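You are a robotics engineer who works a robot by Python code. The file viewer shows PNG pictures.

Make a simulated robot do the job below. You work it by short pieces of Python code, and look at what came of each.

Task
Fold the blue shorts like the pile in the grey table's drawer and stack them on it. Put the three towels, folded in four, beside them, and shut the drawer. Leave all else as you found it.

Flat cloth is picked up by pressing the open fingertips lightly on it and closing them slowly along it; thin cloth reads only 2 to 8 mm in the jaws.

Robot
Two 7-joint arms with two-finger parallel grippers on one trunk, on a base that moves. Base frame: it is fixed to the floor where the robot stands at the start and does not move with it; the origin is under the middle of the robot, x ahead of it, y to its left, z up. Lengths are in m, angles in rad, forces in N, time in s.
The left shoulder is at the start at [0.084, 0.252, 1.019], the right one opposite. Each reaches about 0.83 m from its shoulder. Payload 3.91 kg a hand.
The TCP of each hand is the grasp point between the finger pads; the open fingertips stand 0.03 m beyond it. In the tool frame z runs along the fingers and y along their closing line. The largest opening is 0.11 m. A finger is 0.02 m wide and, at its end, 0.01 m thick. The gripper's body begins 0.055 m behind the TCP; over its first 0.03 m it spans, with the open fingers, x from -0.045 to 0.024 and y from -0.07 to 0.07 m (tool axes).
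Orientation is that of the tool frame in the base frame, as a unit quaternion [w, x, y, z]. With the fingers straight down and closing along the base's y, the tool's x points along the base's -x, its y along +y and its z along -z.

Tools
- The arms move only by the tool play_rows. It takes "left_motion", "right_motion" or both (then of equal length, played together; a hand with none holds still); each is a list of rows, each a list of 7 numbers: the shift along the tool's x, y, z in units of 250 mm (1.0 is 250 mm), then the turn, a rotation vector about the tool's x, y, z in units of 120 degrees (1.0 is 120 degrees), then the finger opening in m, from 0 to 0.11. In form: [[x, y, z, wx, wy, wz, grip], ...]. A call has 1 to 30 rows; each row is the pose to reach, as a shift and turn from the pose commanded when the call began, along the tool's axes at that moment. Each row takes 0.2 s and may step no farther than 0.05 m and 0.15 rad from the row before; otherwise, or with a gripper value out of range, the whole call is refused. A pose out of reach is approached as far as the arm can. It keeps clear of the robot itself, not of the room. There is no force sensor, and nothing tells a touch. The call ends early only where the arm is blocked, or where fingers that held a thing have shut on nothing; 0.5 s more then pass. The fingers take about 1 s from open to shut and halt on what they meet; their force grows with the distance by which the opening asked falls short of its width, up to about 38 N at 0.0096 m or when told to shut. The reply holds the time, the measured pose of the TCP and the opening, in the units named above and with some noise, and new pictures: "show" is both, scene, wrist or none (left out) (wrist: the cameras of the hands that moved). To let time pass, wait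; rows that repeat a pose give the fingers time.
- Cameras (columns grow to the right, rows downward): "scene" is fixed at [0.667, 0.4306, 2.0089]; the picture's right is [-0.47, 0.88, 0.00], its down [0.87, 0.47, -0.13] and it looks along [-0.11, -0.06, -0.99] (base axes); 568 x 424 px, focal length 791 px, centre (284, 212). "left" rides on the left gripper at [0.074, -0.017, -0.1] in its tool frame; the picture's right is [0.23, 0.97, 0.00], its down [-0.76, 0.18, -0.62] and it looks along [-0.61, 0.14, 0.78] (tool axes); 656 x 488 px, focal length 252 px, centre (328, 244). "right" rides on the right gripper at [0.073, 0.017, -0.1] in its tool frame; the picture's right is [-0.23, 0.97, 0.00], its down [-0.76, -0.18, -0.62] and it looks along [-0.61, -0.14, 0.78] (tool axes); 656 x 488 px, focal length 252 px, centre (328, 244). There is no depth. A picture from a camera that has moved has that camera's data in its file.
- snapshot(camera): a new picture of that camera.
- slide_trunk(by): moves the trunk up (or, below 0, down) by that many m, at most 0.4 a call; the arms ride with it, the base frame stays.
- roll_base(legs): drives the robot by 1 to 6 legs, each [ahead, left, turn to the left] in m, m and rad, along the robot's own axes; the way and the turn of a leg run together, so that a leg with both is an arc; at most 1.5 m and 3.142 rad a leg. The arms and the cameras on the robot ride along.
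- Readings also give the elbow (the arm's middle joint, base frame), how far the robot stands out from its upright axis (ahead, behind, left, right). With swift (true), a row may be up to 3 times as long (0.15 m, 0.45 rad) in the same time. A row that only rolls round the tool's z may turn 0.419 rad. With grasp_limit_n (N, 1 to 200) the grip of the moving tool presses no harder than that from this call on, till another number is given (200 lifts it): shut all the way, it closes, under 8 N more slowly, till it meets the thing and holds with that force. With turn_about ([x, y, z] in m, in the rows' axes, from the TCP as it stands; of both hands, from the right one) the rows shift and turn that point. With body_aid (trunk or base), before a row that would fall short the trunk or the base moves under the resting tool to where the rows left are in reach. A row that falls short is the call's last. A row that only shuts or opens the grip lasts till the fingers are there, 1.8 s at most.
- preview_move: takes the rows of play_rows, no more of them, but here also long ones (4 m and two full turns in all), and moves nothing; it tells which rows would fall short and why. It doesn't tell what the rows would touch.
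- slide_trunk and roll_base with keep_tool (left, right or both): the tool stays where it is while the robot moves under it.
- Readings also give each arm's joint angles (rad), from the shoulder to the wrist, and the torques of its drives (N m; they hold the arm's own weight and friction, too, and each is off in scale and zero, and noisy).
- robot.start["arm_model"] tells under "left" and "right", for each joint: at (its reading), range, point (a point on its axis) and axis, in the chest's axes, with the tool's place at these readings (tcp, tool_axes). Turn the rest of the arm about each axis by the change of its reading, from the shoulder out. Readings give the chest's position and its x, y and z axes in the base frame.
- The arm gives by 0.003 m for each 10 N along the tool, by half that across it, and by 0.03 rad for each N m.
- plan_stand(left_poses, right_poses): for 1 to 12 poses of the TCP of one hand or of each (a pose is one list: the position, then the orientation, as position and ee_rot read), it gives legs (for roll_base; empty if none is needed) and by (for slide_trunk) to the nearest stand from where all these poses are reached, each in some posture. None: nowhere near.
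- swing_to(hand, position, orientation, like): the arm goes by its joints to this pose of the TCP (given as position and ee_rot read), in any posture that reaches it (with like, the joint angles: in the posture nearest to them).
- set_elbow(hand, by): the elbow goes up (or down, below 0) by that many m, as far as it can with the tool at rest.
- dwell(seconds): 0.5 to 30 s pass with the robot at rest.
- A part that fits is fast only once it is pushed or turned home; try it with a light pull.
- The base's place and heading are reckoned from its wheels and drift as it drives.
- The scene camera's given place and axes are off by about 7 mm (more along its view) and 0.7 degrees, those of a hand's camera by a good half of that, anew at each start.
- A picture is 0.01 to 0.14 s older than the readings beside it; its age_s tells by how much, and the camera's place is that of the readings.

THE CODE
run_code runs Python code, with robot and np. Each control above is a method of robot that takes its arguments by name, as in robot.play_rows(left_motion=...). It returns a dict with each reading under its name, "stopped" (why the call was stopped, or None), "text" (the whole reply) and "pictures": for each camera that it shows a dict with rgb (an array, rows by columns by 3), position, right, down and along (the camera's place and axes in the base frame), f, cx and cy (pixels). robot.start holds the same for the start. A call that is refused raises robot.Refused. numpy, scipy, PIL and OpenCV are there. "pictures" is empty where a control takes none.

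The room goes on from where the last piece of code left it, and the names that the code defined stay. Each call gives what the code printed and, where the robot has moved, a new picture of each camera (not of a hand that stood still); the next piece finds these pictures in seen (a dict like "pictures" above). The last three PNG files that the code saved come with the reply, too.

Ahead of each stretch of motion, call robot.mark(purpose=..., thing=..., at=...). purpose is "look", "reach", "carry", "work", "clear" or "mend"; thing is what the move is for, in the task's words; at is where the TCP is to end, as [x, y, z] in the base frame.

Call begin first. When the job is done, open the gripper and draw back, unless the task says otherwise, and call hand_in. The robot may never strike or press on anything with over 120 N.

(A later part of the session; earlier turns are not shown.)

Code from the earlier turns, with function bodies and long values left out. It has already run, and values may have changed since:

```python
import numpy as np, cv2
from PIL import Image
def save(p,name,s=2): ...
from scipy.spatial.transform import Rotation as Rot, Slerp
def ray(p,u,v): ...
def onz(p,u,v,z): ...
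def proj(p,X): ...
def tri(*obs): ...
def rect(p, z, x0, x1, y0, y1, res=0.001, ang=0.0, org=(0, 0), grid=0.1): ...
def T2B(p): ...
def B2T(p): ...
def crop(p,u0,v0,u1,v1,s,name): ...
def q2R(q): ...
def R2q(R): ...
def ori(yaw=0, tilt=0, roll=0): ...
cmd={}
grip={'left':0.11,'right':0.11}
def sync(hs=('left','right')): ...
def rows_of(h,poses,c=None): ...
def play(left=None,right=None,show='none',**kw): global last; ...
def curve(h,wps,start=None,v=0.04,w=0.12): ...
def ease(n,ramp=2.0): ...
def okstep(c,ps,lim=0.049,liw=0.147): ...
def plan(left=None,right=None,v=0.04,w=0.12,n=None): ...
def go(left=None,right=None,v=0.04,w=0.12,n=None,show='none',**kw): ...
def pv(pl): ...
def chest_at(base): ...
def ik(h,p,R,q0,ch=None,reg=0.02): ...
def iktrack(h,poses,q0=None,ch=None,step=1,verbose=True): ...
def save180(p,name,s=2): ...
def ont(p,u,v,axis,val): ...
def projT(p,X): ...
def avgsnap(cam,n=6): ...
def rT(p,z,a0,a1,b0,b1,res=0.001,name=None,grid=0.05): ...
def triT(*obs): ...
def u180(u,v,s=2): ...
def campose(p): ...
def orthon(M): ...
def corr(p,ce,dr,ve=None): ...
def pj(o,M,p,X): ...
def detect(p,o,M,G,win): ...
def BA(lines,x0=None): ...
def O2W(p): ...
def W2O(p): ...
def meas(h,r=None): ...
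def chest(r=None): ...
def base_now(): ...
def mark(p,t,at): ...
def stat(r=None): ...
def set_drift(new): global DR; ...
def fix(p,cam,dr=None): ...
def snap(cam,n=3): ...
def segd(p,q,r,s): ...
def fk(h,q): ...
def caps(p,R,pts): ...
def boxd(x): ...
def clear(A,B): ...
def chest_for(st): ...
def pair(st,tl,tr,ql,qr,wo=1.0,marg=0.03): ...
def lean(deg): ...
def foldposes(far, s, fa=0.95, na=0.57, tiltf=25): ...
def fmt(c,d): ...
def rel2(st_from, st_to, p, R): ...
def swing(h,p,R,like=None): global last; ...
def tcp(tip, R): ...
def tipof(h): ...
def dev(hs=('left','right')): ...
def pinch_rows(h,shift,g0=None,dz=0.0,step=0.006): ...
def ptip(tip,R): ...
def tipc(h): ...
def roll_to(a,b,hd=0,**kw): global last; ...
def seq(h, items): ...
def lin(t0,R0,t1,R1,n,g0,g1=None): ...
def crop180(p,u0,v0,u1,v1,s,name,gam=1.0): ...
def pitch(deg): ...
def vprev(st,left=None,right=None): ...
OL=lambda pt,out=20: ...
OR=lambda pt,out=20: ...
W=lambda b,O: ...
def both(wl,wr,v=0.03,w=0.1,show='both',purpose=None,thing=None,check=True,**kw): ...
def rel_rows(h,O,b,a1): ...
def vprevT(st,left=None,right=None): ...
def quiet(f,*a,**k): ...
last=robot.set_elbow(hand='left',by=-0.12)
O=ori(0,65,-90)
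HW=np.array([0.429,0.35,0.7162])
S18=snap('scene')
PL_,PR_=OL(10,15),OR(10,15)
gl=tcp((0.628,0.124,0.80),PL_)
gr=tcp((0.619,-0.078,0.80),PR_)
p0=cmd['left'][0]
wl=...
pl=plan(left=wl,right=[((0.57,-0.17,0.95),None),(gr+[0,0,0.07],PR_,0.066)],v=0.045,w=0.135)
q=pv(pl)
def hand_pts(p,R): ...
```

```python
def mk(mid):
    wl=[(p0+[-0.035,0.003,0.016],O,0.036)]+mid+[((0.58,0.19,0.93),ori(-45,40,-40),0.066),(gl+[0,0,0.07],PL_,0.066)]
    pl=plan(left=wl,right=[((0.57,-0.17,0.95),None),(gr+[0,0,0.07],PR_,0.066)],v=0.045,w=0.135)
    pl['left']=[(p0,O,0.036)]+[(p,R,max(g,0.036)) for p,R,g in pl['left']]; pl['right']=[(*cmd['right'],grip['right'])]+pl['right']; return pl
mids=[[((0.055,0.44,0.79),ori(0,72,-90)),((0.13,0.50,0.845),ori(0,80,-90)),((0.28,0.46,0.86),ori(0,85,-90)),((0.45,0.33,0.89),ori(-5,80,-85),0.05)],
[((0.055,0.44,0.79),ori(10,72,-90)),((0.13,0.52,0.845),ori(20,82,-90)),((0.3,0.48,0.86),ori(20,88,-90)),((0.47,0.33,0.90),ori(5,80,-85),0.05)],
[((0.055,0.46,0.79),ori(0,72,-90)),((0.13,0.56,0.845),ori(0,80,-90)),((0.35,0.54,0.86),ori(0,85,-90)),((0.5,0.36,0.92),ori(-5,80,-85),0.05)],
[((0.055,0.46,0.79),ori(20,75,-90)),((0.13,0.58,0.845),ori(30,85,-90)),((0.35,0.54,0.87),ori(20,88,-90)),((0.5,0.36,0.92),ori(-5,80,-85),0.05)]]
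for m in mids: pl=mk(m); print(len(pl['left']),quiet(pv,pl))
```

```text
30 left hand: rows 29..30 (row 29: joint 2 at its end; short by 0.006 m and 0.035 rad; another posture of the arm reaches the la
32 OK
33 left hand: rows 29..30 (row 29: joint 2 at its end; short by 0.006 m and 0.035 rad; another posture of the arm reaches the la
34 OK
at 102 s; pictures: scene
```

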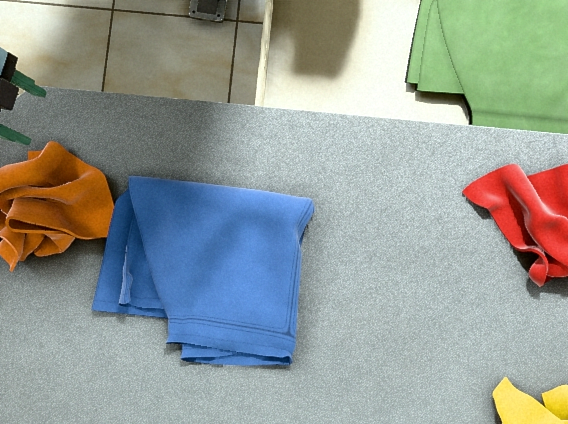

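```python
m=[((0.055,0.44,0.80),ori(10,72,-90)),((0.13,0.53,0.865),ori(22,82,-90)),((0.3,0.48,0.88),ori(22,88,-90)),((0.47,0.33,0.91),ori(5,80,-85),0.05)]
pl=mk(m); print(len(pl['left']),quiet(pv,pl))
q=np.array(last['left_joint angles']); cp,cR=chest()
for i,(p,R,g) in enumerate(pl['left']):
    q,ep,er,el=ik('left',p,R,q); w=p-0.19*R.as_matrix()[:,2]; H=hand_pts(p,R); mm=H[H[:,0]>0.09]
    if i%2==0: print(p.round(2),'wrist',w.round(2),'elb',el.round(2),q[:3].round(2),'zmin %.3f'%(mm[:,2].min() if len(mm) else 9))
```

```text
32 left hand: rows 13..22 (row 13: joint 4 at its end; short by 0.04 m and 0.035 rad; another posture of the arm reaches the las
[0.09 0.35 0.72] wrist [-0.08  0.35  0.8 ] elb [-0.29  0.31  1.02] [-1.06  0.25  0.42] zmin 0.671
[0.05 0.35 0.73] wrist [-0.12  0.35  0.81] elb [-0.3   0.26  1.05] [-1.13  0.11  0.49] zmin 0.752
[0.05 0.41 0.78] wrist [-0.12  0.39  0.85] elb [-0.3   0.24  1.05] [-1.13  0.03  0.72] zmin 0.805
[0.07 0.48 0.83] wrist [-0.11  0.44  0.88] elb [-0.3   0.26  1.04] [-1.07  0.06  0.94] zmin 0.789
[0.13 0.53 0.86] wrist [-0.05  0.46  0.89] elb [-0.29  0.29  0.98] [-0.88  0.15  1.08] zmin 0.826
[0.2  0.52 0.87] wrist [0.03 0.45 0.89] elb [-0.26  0.33  0.91] [-0.66  0.28  1.04] zmin 0.808
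[0.28 0.49 0.88] wrist [0.11 0.42 0.89] elb [-0.19  0.37  0.83] [-0.32  0.42  0.86] zmin 0.811
[0.35 0.45 0.89] wrist [0.17 0.39 0.9 ] elb [-0.12  0.41  0.8 ] [-0.07  0.58  0.66] zmin 0.822
[0.42 0.39 0.9 ] wrist [0.23 0.35 0.92] elb [-0.02  0.44  0.78] [0.26 0.7  0.37] zmin 0.836
[0.47 0.33 0.91] wrist [0.28 0.31 0.94] elb [0.05 0.44 0.78] [0.57 0.74 0.11] zmin 0.848
[0.5  0.29 0.92] wrist [0.32 0.3  0.98] elb [0.13 0.44 0.79] [ 0.87  0.75 -0.06] zmin 0.868
[0.53 0.26 0.92] wrist [0.37 0.29 1.02] elb [0.19 0.42 0.81] [ 1.12  0.7  -0.16] zmin 0.876
[0.55 0.23 0.93] wrist [0.42 0.29 1.05] elb [0.24 0.4  0.83] [ 1.31  0.61 -0.22] zmin 0.881
[0.57 0.2  0.93] wrist [0.47 0.28 1.07] elb [0.28 0.37 0.85] [ 1.47  0.51 -0.27] zmin 0.886
[0.6  0.17 0.92] wrist [0.53 0.24 1.09] elb [0.32 0.33 0.89] [ 1.64  0.4  -0.4 ] zmin 0.882
[0.62 0.14 0.9 ] wrist [0.58 0.19 1.08] elb [0.34 0.29 0.92] [ 1.78  0.28 -0.54] zmin 0.866
at 102 s; pictures: scene
```

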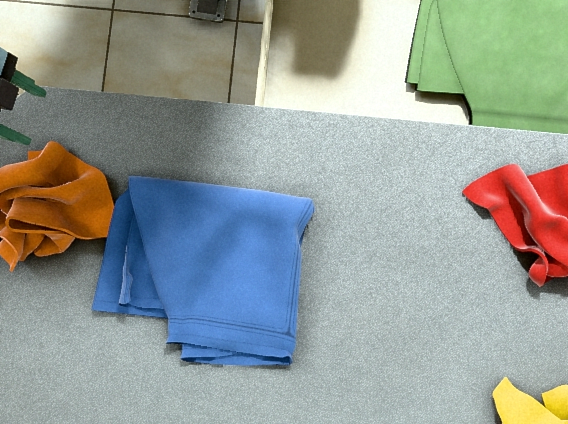

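```python
wl=[(p0+[-0.035,0.003,0.016],O,0.036),((0.06,0.45,0.80),ori(5,58,-85)),((0.16,0.52,0.88),ori(0,42,-75)),((0.36,0.40,0.95),ori(-30,25,-30),0.066)]
pl=plan(left=wl,right=[((0.57,-0.17,0.95),None),(gr+[0,0,0.07],PR_,0.066)],v=0.045,w=0.135)
pl['left']=[(p0,O,0.036)]+[(p,R,max(g,0.036)) for p,R,g in pl['left']]; pl['right']=[(*cmd['right'],grip['right'])]+pl['right']
q=pv(pl)
if 'every' in q['text']:
    mark('clear','drawer handle',wl[-1][0]); r=play(**pl,grasp_limit_n=200); stat()
    pre=gl+[0,0,0.10]
    q1,ep,er,el=ik('left',pre,PL_,np.array([2.1,0.4,-1.2,1.0,1.6,-1.5,-0.3])); print(q1,ep,el)
    cp,cR=chest(); q0=np.array(last['left_joint angles'])
    print([ (cp+cR@fk('left',q0+(q1-q0)*t)[0]).round(2) for t in np.linspace(0,1,9)])
```

```text
17 rows: every row is in reach
t 106.3 stopped: None
  left [0.3597 0.4001 0.9501] cmd [0.36 0.4  0.95] z [ 0.36 -0.21 -0.91] w 0.0648 q [-0.768, 1.445, 1.73, 2.152, -1.372, 1.45, 2.574] elb [0.02 0.55 1.02]
  right [ 0.6135 -0.0852  0.8998] cmd [ 0.614  -0.0858  0.9006] z [ 0.17  0.25 -0.95] w 0.0648 q [2.159, 0.253, -1.339, 1.133, 1.494, -1.463, -0.723] elb [ 0.36 -0.34  1.02]
  base [-0.0516 -0.0379] -0.0 chest [ 0.0168 -0.0379  1.0326] out [0.71, 0.32, 0.65, 0.38]
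[ 2.1643  0.4768 -1.2482  1.1729  1.5333 -1.5613 -0.9066] 5.660016037375561e-06 [0.3415 0.342  1.0278]
[array([0.36, 0.4 , 0.95]), array([0.39, 0.39, 0.99]), array([0.43, 0.44, 1.05]), array([0.48, 0.52, 1.05]), array([0.55, 0.56, 0.98]), array([0.64, 0.48, 0.91]), array([0.7 , 0.33, 0.87]), array([0.68, 0.19, 0.88]), array([0.62, 0.13, 0.93])]
at 106 s; pictures: scene, right, left
```

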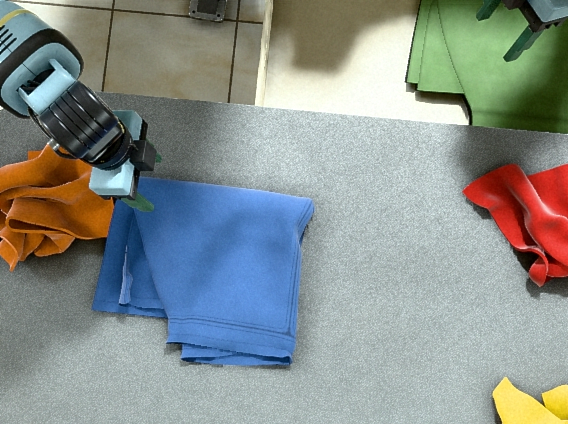

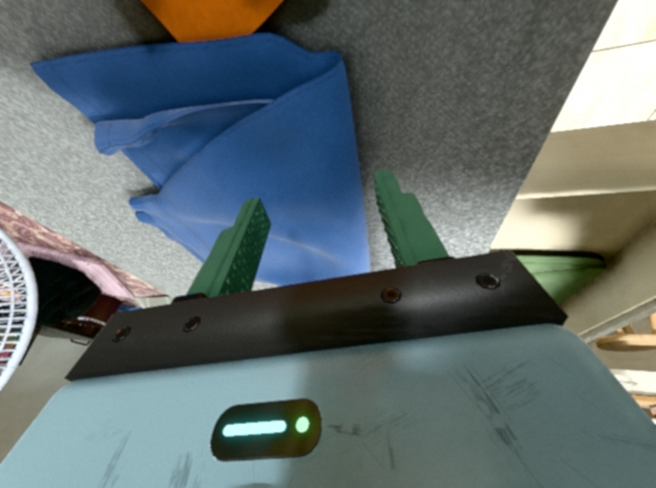

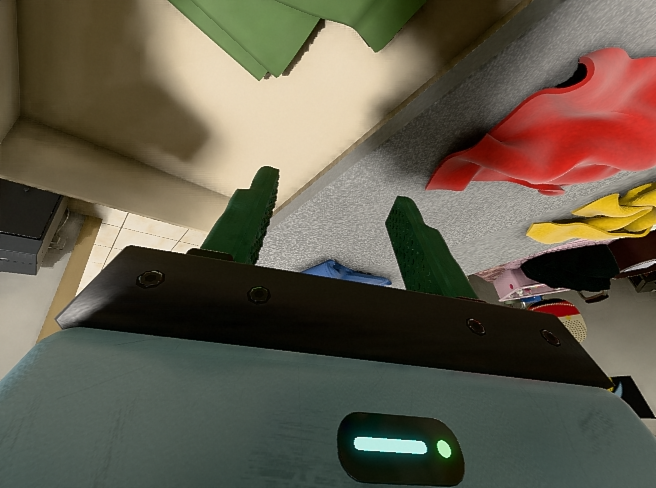

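```python
def swingpath(h,p,R,seed):
    q1,ep,er,el=ik(h,p,R,np.array(seed)); cp,cR=chest(); q0=np.array(last[h+'_joint angles']); P=[];zs=[]
    for t in np.linspace(0,1,21):
        pp,RR,_=fk(h,q0+(q1-q0)*t); P.append(cp+cR@pp); zs.append(hand_pts(P[-1],Rot.from_matrix(orthon(cR@RR)))[:,2].min())
    P=np.array(P); devi=max(segd(x,x+1e-6,P[0],P[-1]) for x in P)
    return q1,ep,devi,min(zs),P
for tg,R in [((0.48,0.27,1.02),ori(-60,18,0)),((0.42,0.33,1.0),ori(-45,20,0)),((0.55,0.22,1.0),ori(-75,15,0)),((0.58,0.18,1.02),PL_),((0.45,0.35,1.02),ori(-60,20,0))]:
    q1,ep,devi,zm,P=swingpath('left',tg,R,[2.0,0.9,-1.1,1.8,1.6,-1.6,0.0]); print(tg,q1.round(2),'dev %.2f zmin %.3f'%(devi,zm),P[::4].round(2).tolist())
```

```text
(0.48, 0.27, 1.02) [ 2.17  0.97 -1.    1.7   1.74 -1.83 -0.26] dev 0.24 zmin 0.912 [[0.36, 0.4, 0.95], [0.41, 0.35, 1.07], [0.46, 0.44, 1.17], [0.55, 0.49, 1.11], [0.59, 0.37, 1.02], [0.48, 0.27, 1.02]]
(0.42, 0.33, 1.0) [ 2.09  1.29 -0.96  1.95  1.79 -1.72 -0.07] dev 0.22 zmin 0.912 [[0.36, 0.4, 0.95], [0.4, 0.31, 1.07], [0.45, 0.36, 1.19], [0.52, 0.42, 1.16], [0.53, 0.39, 1.05], [0.42, 0.33, 1.0]]
(0.55, 0.22, 1.0) [ 2.2   0.71 -1.1   1.38  1.65 -1.84 -0.59] dev 0.27 zmin 0.902 [[0.36, 0.4, 0.95], [0.42, 0.39, 1.06], [0.48, 0.52, 1.12], [0.6, 0.53, 1.01], [0.65, 0.34, 0.95], [0.55, 0.22, 1.0]]
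(0.58, 0.18, 1.02) [ 2.25  0.6  -1.12  1.3   1.59 -1.77 -0.87] dev 0.27 zmin 0.897 [[0.36, 0.4, 0.95], [0.41, 0.4, 1.06], [0.48, 0.53, 1.1], [0.61, 0.53, 1.0], [0.68, 0.32, 0.96], [0.58, 0.18, 1.02]]
(0.45, 0.35, 1.02) [ 2.12  1.18 -0.94  1.71  1.81 -1.83 -0.44] dev 0.22 zmin 0.912 [[0.36, 0.4, 0.95], [0.41, 0.33, 1.08], [0.46, 0.42, 1.19], [0.54, 0.5, 1.14], [0.56, 0.43, 1.04], [0.45, 0.35, 1.02]]
at 106 s; pictures: none, as the robot has not moved
```

```python
L19=snap('left'); S19=snap('scene')
tg,R=(0.50,0.25,1.0),ori(-65,18,0); q1=swingpath('left',tg,R,[2.0,0.9,-1.1,1.8,1.6,-1.6,0.0])[0]
mark('reach','blue shorts',tg)
try: swing('left',tg,R,q1); stat()
except robot.Refused as e: print('refused',e)
crop(L19,150,0,450,110,4,'a.png'); crop(S19,390,50,490,140,10,'b.png')
```

```text
t 113.6 stopped: None
  left [0.4996 0.2497 1.    ] cmd [0.4996 0.2497 1.    ] z [ 0.13 -0.28 -0.95] w 0.0648 q [2.264, 0.948, -1.215, 1.656, 1.785, -1.7, -0.365] elb [0.25 0.47 1.05]
  right [ 0.6138 -0.0857  0.9   ] cmd [ 0.614  -0.0858  0.9006] z [ 0.17  0.26 -0.95] w 0.0648 q [2.149, 0.253, -1.325, 1.133, 1.482, -1.468, -0.724] elb [ 0.36 -0.34  1.02]
  base [-0.0516 -0.0379] -0.0 chest [ 0.0166 -0.038   1.0336] out [0.71, 0.32, 0.58, 0.38]
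at 114 s; pictures: scene, left, a.png, b.png
```

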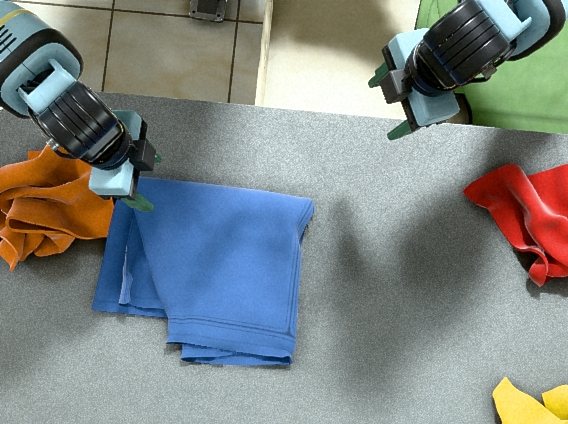

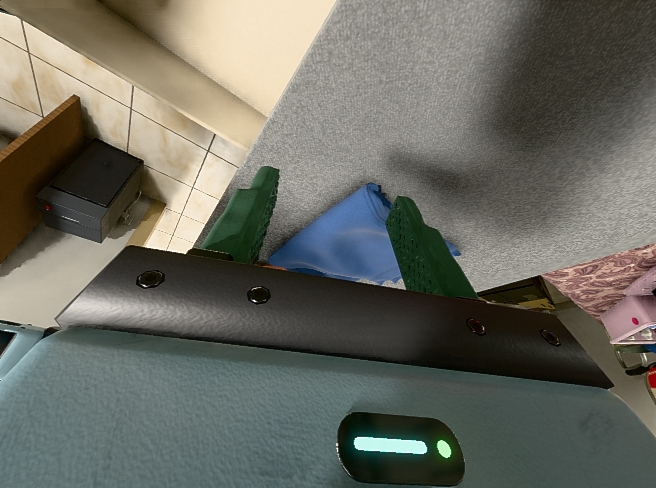

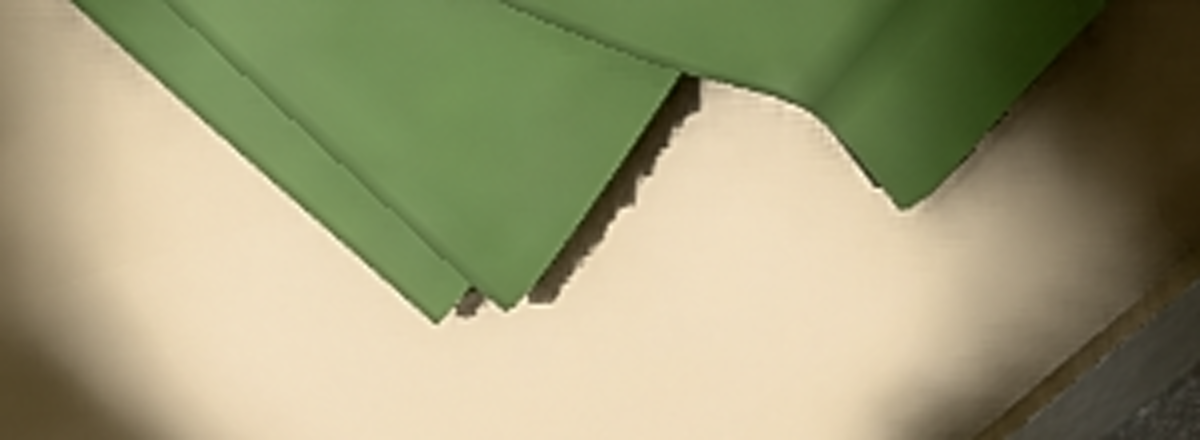

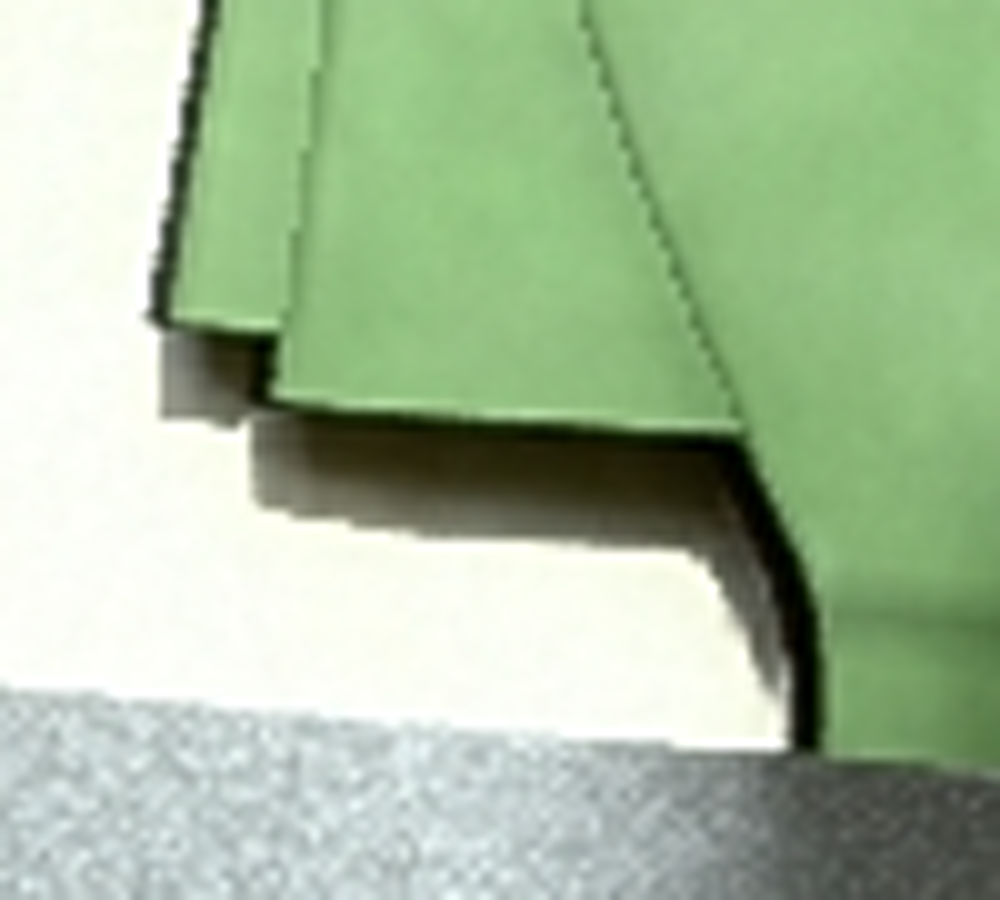

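```python
for l,s_ in [((437,322),(170,322)),((508,310),(272,402)),((682,73),(745,435))]:
    print(triT((L19,150+l[0]/4,l[1]/4),(S19,390+s_[0]/10,50+s_[1]/10)))
print('waist corner',ont(L19,150+905/4,209/4,2,0.69))
R19=snap('right'); print('fold edge R',[ont(R19,u,v,2,0.808) for u,v in [(343,55),(356,150),(366,230)]],'S',[ont(S19,u,v,2,0.808) for u,v in [(160,179),(220,186),(296,196)]])
gl=tcp((0.630,0.124,0.803),PL_); gr=tcp((0.622,-0.078,0.801),PR_)
pl=plan(left=[(gl+[-0.005,0.01,0.075],PL_,0.066),(gl+[0,0,0.02],PL_)],right=[(gr+[0,0,0.02],PR_,0.066)],v=0.035,w=0.12)
for h,p,R in (('left',gl,PL_),('right',gr,PR_)): pl[h]+=[(p+[0,0,z],R,0.066) for z in (0.011,0.004,0)]
q=pv(pl)
if 'every' in q['text']:
    mark('reach','blue shorts',gl); r=play(**pl,show='wrist'); dev()
```

```text
(array([0.3679, 0.3089, 0.6739]), [0.0007, 0.0007])
(array([0.3815, 0.3271, 0.6768]), [0.0007, 0.0007])
(array([0.3812, 0.4071, 0.6826]), [0.0005, 0.0005])
waist corner [0.4468 0.4282 0.69  ]
fold edge R [array([ 0.6002, -0.1294,  0.808 ]), array([ 0.6006, -0.0674,  0.808 ]), array([0.6024, 0.0313, 0.808 ])] S [array([ 0.5955, -0.0781,  0.808 ]), array([0.5982, 0.0155, 0.808 ]), array([0.6034, 0.1338, 0.808 ])]
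12 rows: every row is in reach
left tip [0.6294 0.1235 0.8099] dev mm [-0.5 -0.2  6.9] rot [-0.009  0.003  0.   ] w 0.0644 tq [15.37, -1.07, 3.13, 0.04, 0.02, -0.41, 0.04]
right tip [ 0.6208 -0.0781  0.8049] dev mm [-1.2 -0.1  3.9] rot [-0.002 -0.001 -0.001] w 0.0648 tq [16.51, -0.78, 5.98, 0.5, -0.22, -0.02, -0.19]
at 116 s; pictures: scene, right, left
```

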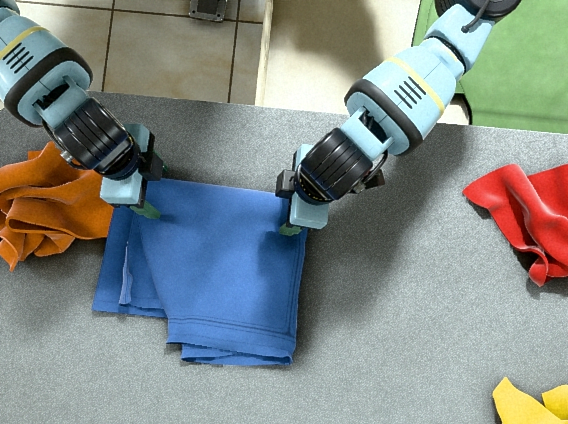

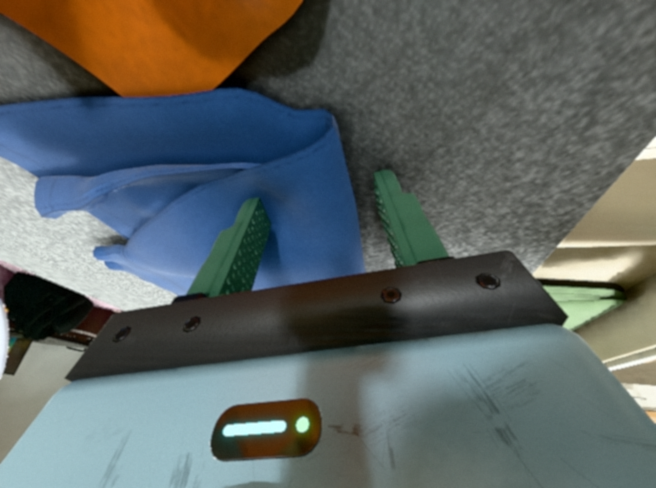

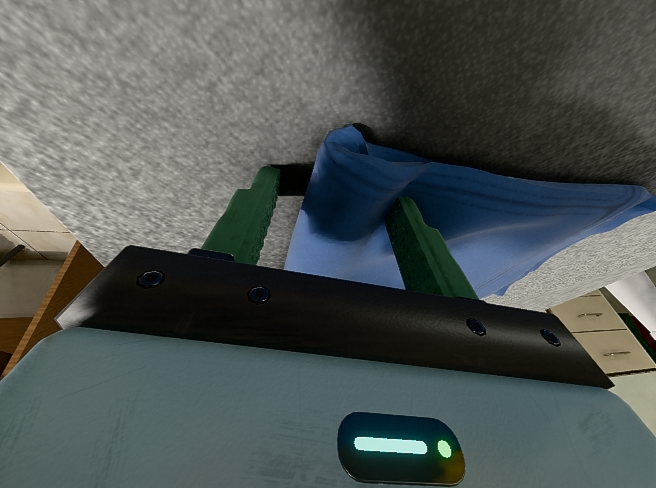

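```python
mark('reach','blue shorts',cmd['left'][0]+[0.018,0,0.002])
def pinch_rows(h,shift,g0=None,dz=0.0,step=0.006,gend=0.0125):
    p,R=cmd[h]; g0=g0 or grip[h]; gs=list(np.arange(g0-step,gend,-step)); n=len(gs)+1; out=[]
    for i,g in enumerate(gs+[0.0]):
        out.append((p+np.array(shift)*(i+1)/n+np.array([0,0,dz]),R,g))
    return out+[out[-1]]*2
r=play(left=pinch_rows('left',(0.018,0,0),dz=0.0025,step=0.007),right=pinch_rows('right',(0.018,0,0),dz=0.0,step=0.007),show='wrist'); dev()
crop(r['pictures']['left'],200,80,460,300,4,'a.png'); crop(r['pictures']['right'],200,80,460,300,4,'b.png')
```

```text
left tip [0.6459 0.1204 0.8133] dev mm [-2.3 -3.2  7.7] rot [-0.012 -0.007 -0.005] w 0.0085 tq [14.98, 1.5, 2.66, -1.94, -0.85, -0.48, 0.1]
right tip [ 0.638  -0.0778  0.8042] dev mm [-2.   0.2  3.2] rot [0.001 0.    0.007] w 0.0107 tq [17.91, 0.03, 5.43, 0.08, -0.62, 0.16, -0.05]
at 119 s; pictures: scene, right, left, a.png, b.png
```

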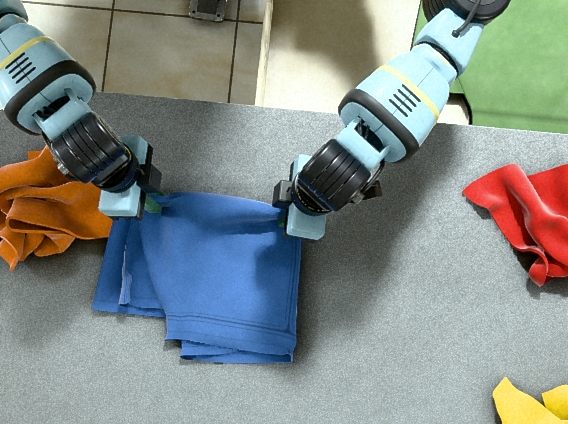

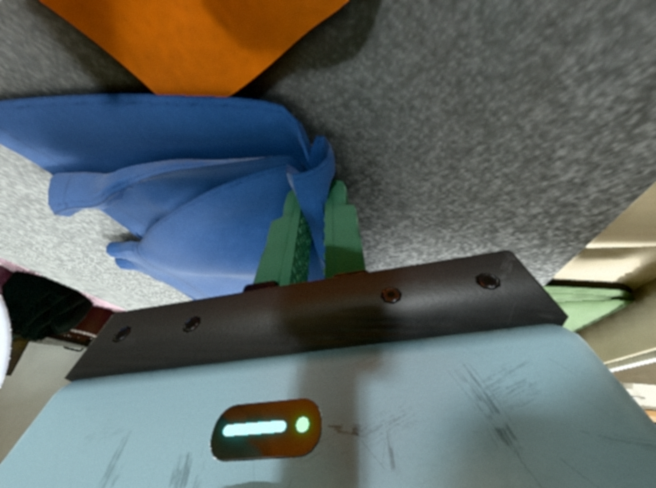

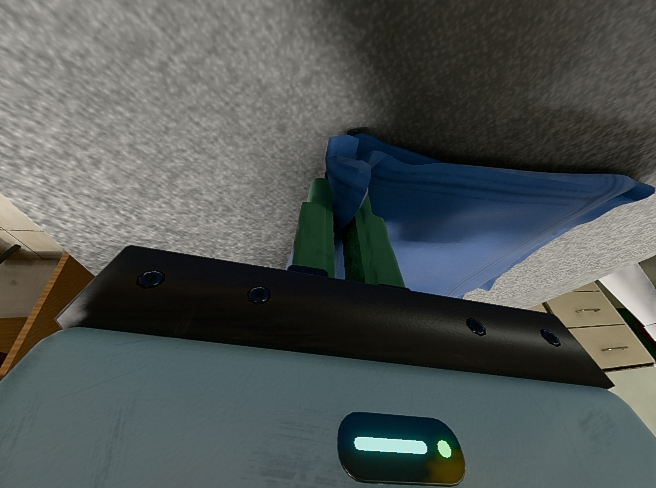

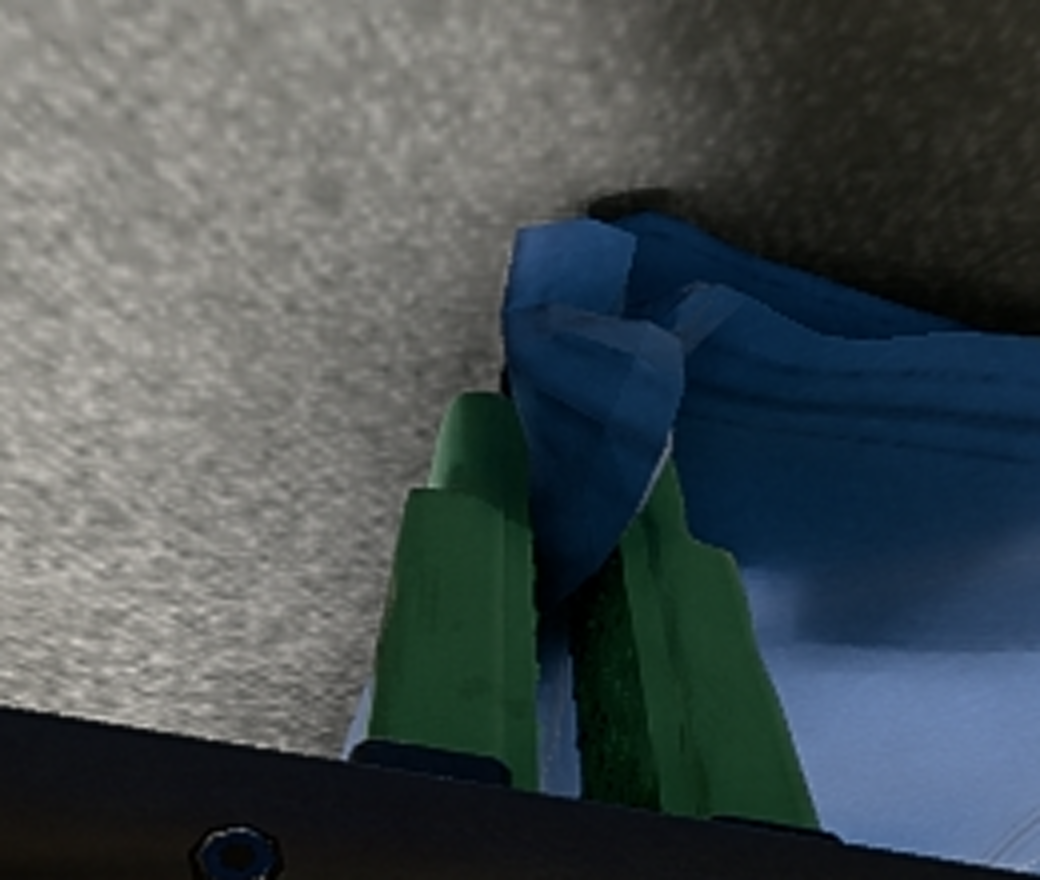

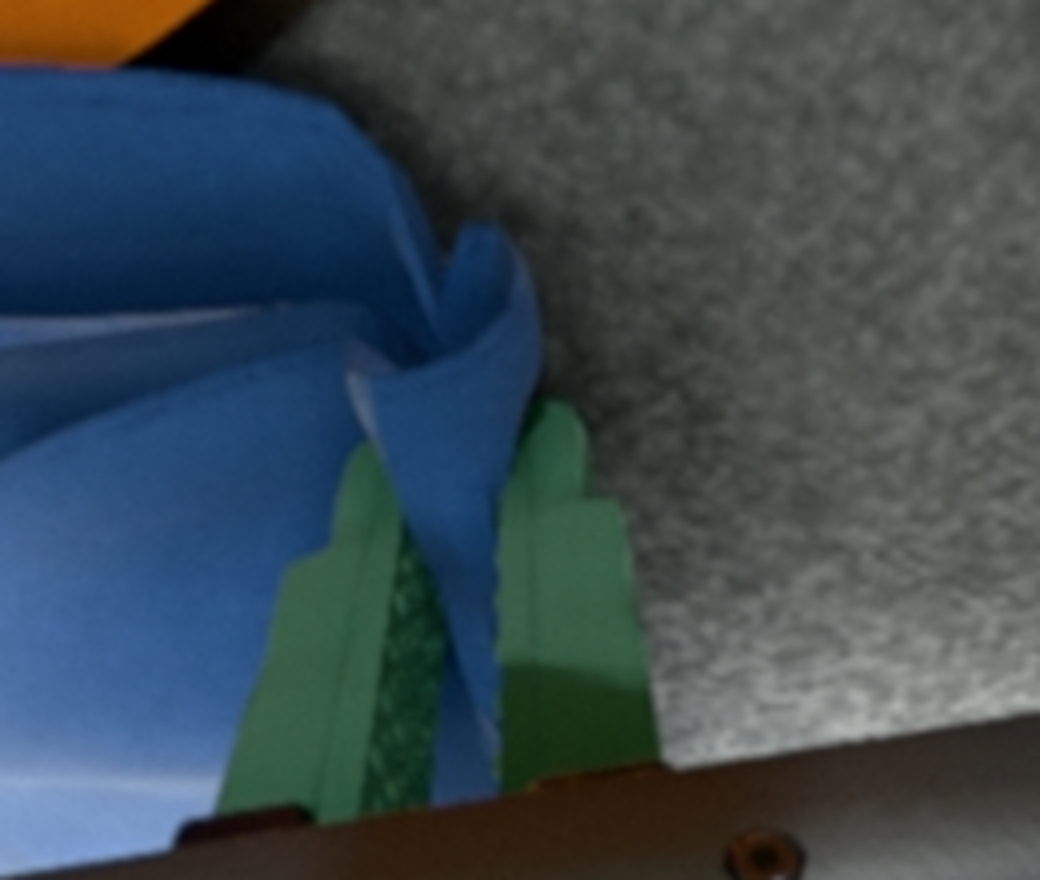

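```python
r=both([((0.625,0.124,0.89),OL(18,15)),((0.55,0.124,1.02),OL(14,15)),((0.48,0.124,1.085),OL(5,15))],[((0.617,-0.078,0.885),OR(18,15)),((0.545,-0.078,1.017),OR(14,15)),((0.476,-0.078,1.082),OR(5,15))],v=0.028,purpose='carry',thing='blue shorts'); dev()
```

```text
14 rows: every row is in reach
left tip [0.4799 0.124  1.0834] dev mm [-0.   0.2  0.4] rot [-0.005  0.003  0.003] w 0.0078 tq [17.6, -1.03, 7.09, -2.71, -0.1, -0.02, 0.2]
right tip [ 0.4759 -0.078   1.08  ] dev mm [-0.2  0.   0. ] rot [-0.002 -0.002 -0.003] w 0.0104 tq [16.24, 1.39, 7.79, -2.02, -0.31, -0.02, -0.17]
at 124 s; pictures: scene, right, left
```

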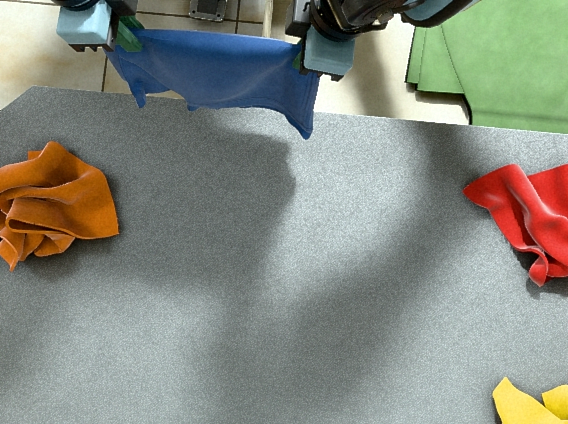

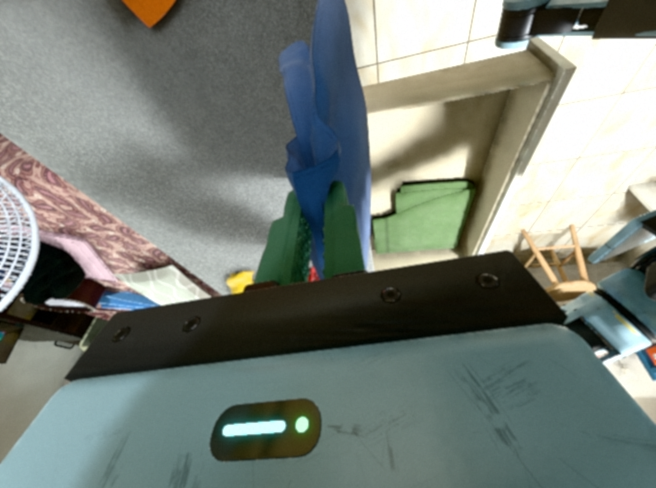

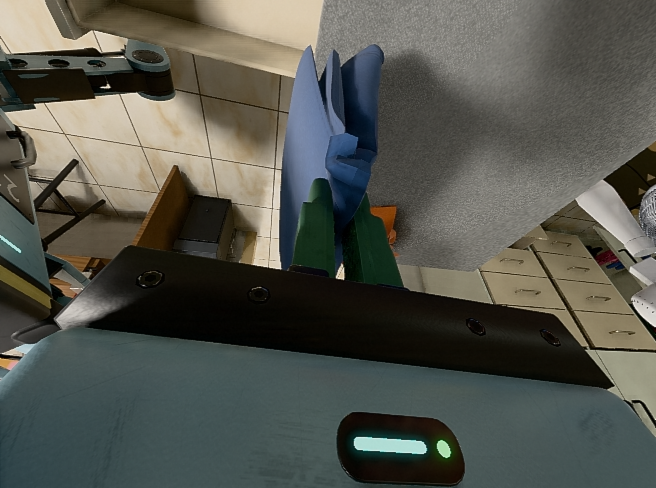

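```python
mark('carry','blue shorts',(0.39,0.577,1.11))
r=roll_to(-0.135,0.415,0)
S20,L20,R20=snap('scene'),snap('left'),snap('right')
Image.fromarray(np.vstack([rT(p,0.685,0.05,0.55,-0.05,0.8,0.001) for p in (L20,R20)])).save('a.png')
Image.fromarray(np.vstack([rT(p,0.797,0.3,0.8,-0.05,0.8,0.001) for p in (L20,R20)])).save('b.png')
```

```text
t 128.8 stopped: None
  left [0.3943 0.5847 1.1138] cmd [0.3943 0.5847 1.1138] z [ 0.08 -0.26 -0.96] w 0.0078 q [2.539, 0.621, -1.253, 1.494, 1.943, -1.836, -0.548] elb [0.21 0.84 1.13]
  right [0.3903 0.3673 1.1103] cmd [0.3903 0.3673 1.1103] z [ 0.09  0.26 -0.96] w 0.0104 q [2.51, 0.333, -1.204, 1.41, 1.854, -1.801, -0.367] elb [0.25 0.08 1.14]
  base [-0.1351  0.4141] 0.3 chest [-0.0663  0.415   1.0325] out [0.58, 0.32, 0.5, 0.41]
at 129 s; pictures: scene, right, left, a.png, b.png
```

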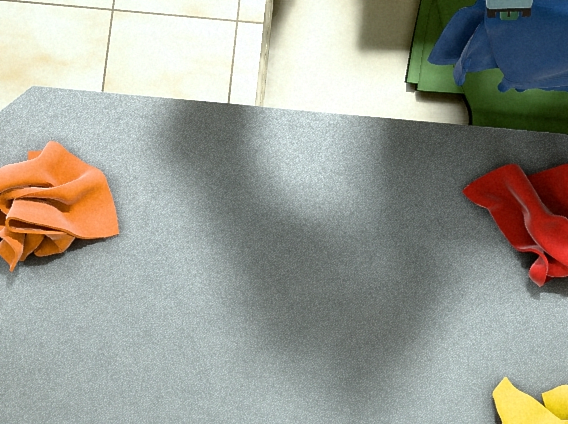

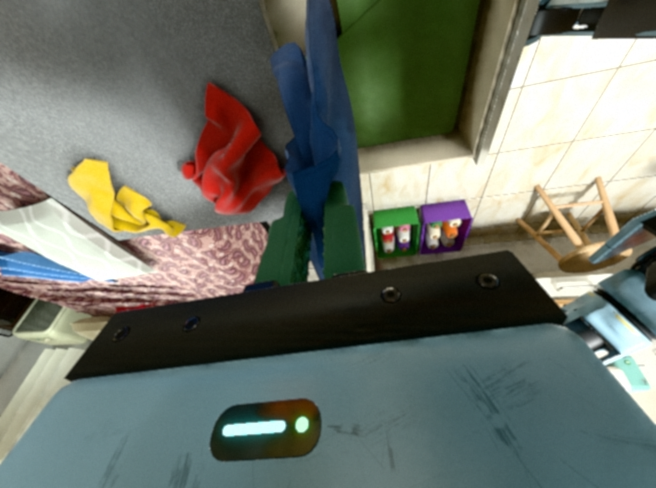

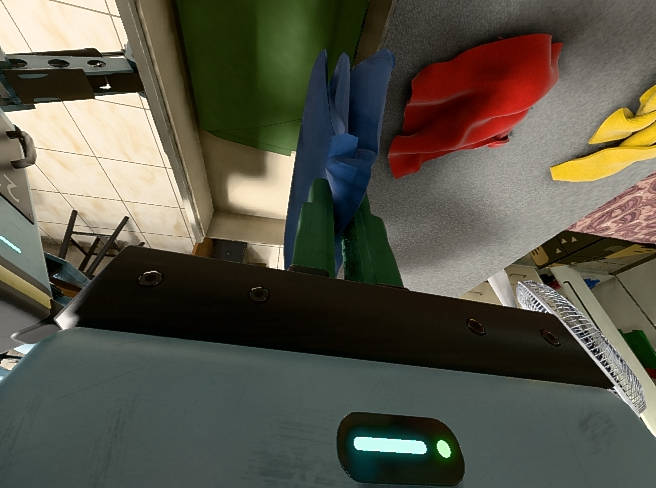

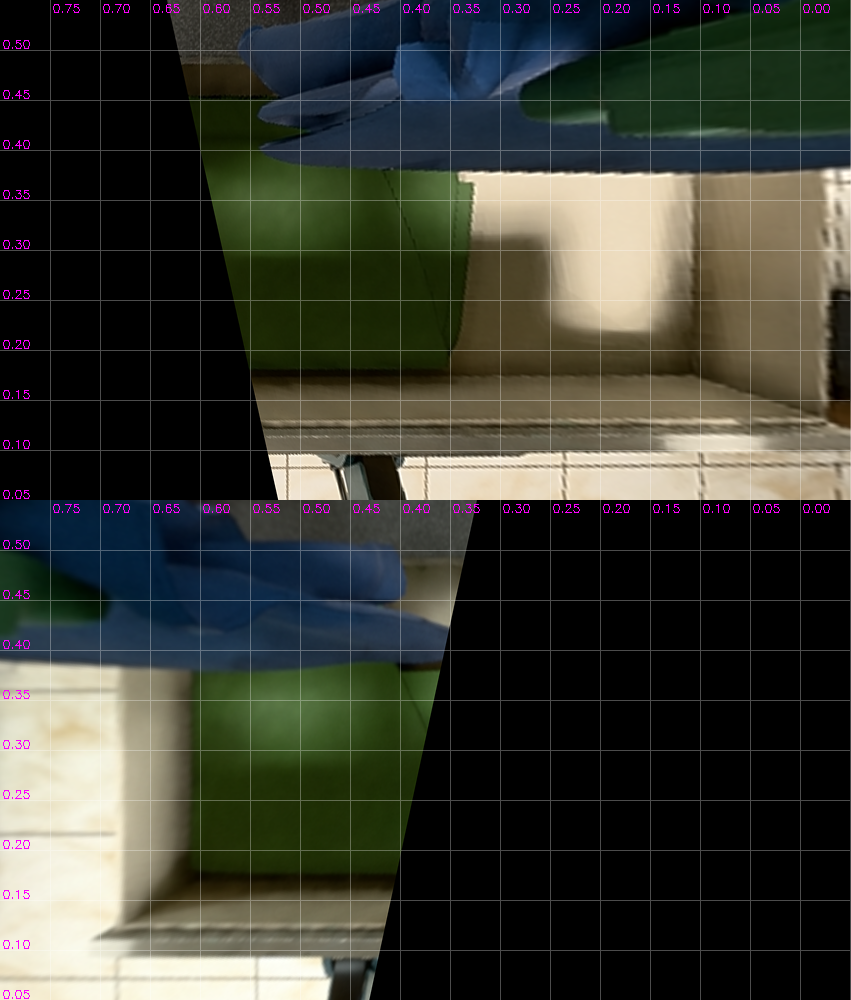

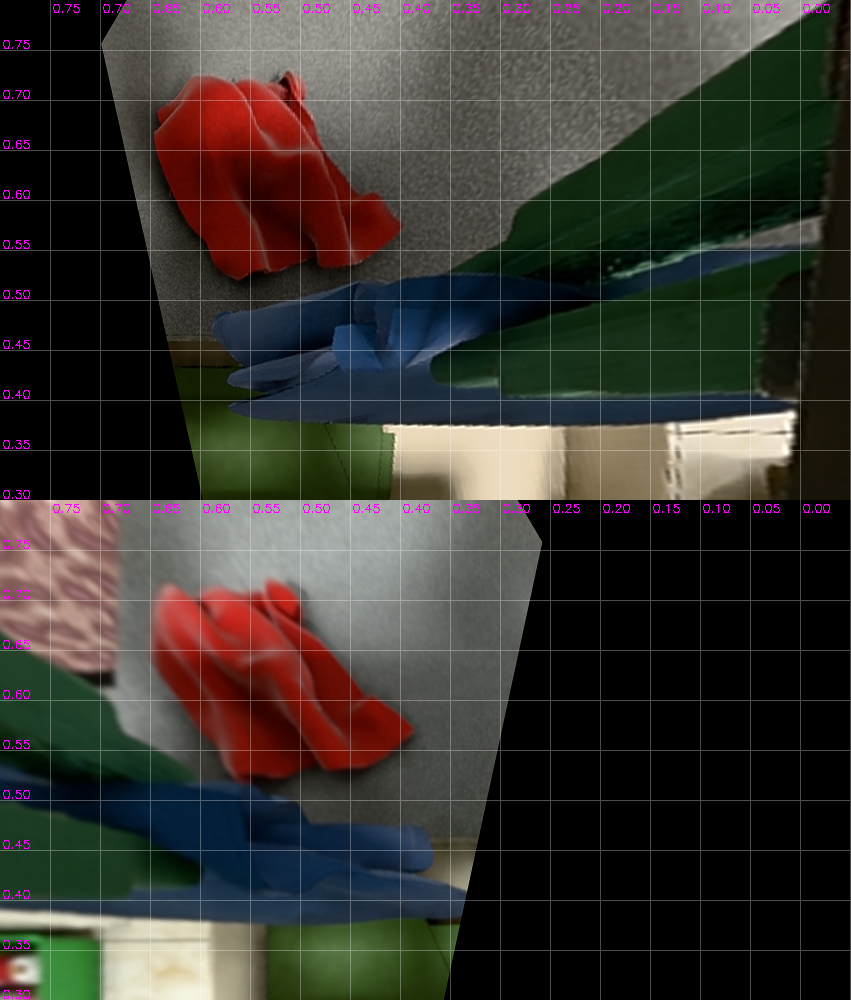

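```python
def W(b,O,dz): return [((0.382,b,0.99+dz),O(2,15)),((0.382,b,0.925+dz),O(8,15)),((0.368,b,0.862+dz),O(18,15)),((0.29,b,0.79+dz),O(14,15)),((0.235,b,0.742+dz),O(5,15))]
r=both(W(0.574,OL,0.003),W(0.372,OR,0),v=0.024,purpose='carry',thing='blue shorts'); dev()
S21,L21,R21=snap('scene'),snap('left'),snap('right')
Image.fromarray(np.vstack([rT(p,0.70,0.1,0.55,0.1,0.8,0.001) for p in (S21,)])).save('a.png')
```

```text
19 rows: every row is in reach
left tip [0.2351 0.5748 0.7435] dev mm [-0.1  0.7  0.5] rot [ 0.004 -0.004  0.006] w 0.0078 tq [11.72, 1.48, 5.65, 1.61, -0.14, -0.08, 0.18]
right tip [0.2336 0.3723 0.7398] dev mm [-1.4  0.3 -0.2] rot [-0.001  0.    -0.   ] w 0.0104 tq [12.15, -0.12, 6.99, 1.51, -0.18, -0.05, -0.2]
at 133 s; pictures: scene, right, left, a.png
```

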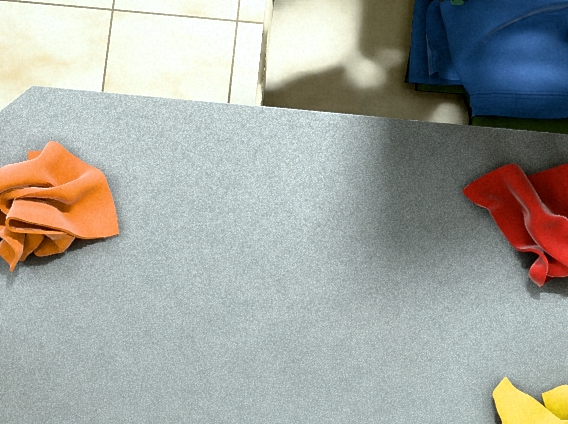

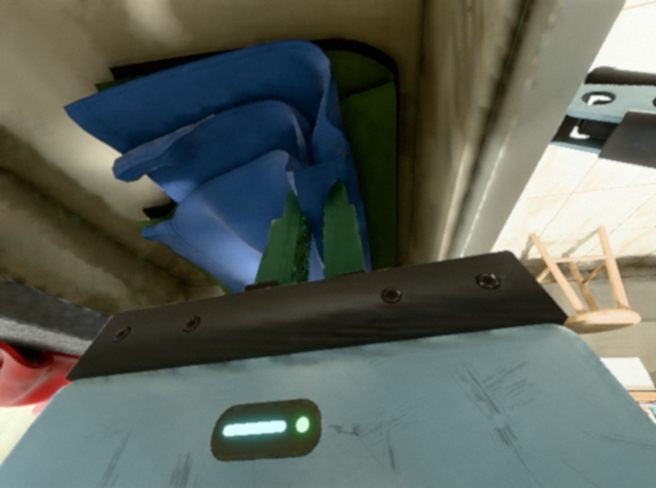

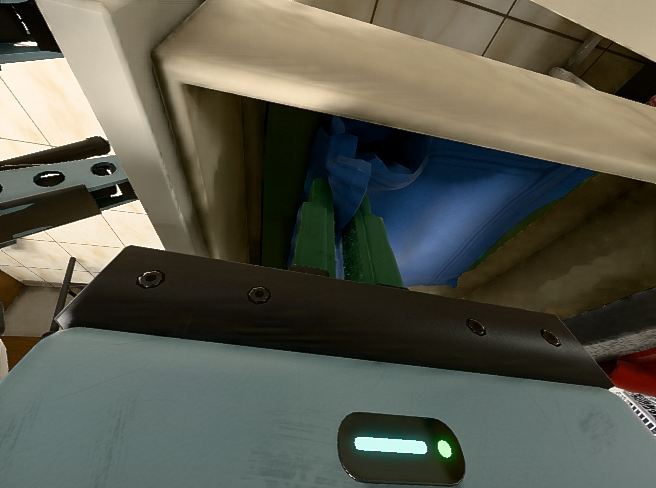

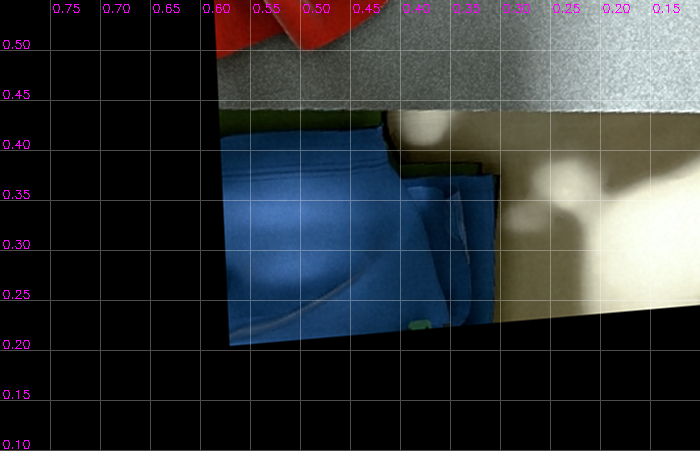

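```python
def rr(h,O,b,dz):
    t0=tipc(h); e=(0.214,b,0.716+dz)
    return seq(h,lin(t0,O(5,15),e,O(3,15),3,0)+lin(e,O(3,15),e,O(3,15),2,0.024,0.032)+lin(e,O(3,15),(0.211,b,0.775),O(2,15),3,0.032)+lin((0.211,b,0.775),O(2,15),(0.205,b,0.85),O(0,15),3,0.032))
pl=dict(left=rr('left',OL,0.574,0.003),right=rr('right',OR,0.372,0)); q=pv(pl)
if 'every' in q['text']:
    mark('clear','blue shorts',pl['left'][-1][0]); r=play(**pl); dev()
S22,L22,R22=snap('scene'),snap('left'),snap('right')
Image.fromarray(np.vstack([rT(p,0.705,0.1,0.55,0.1,0.8,0.001) for p in (S22,)])).save('a.png'); crop(L22,150,0,656,300,2,'b.png'); crop(R22,0,0,500,300,2,'c.png')
```

```text
11 rows: every row is in reach
left tip [0.2049 0.5753 0.8484] dev mm [-0.   1.4  0.4] rot [-0.003  0.002  0.002] w 0.0318 tq [11.12, -1.0, 4.99, -2.67, 0.0, 0.09, 0.12]
right tip [0.2046 0.3725 0.8482] dev mm [-0.6  0.6  0.2] rot [-0.002 -0.005 -0.003] w 0.0326 tq [11.8, 0.11, 6.89, -0.81, -0.25, 0.24, -0.13]
at 146 s; pictures: scene, right, left, a.png, b.png, c.png
```

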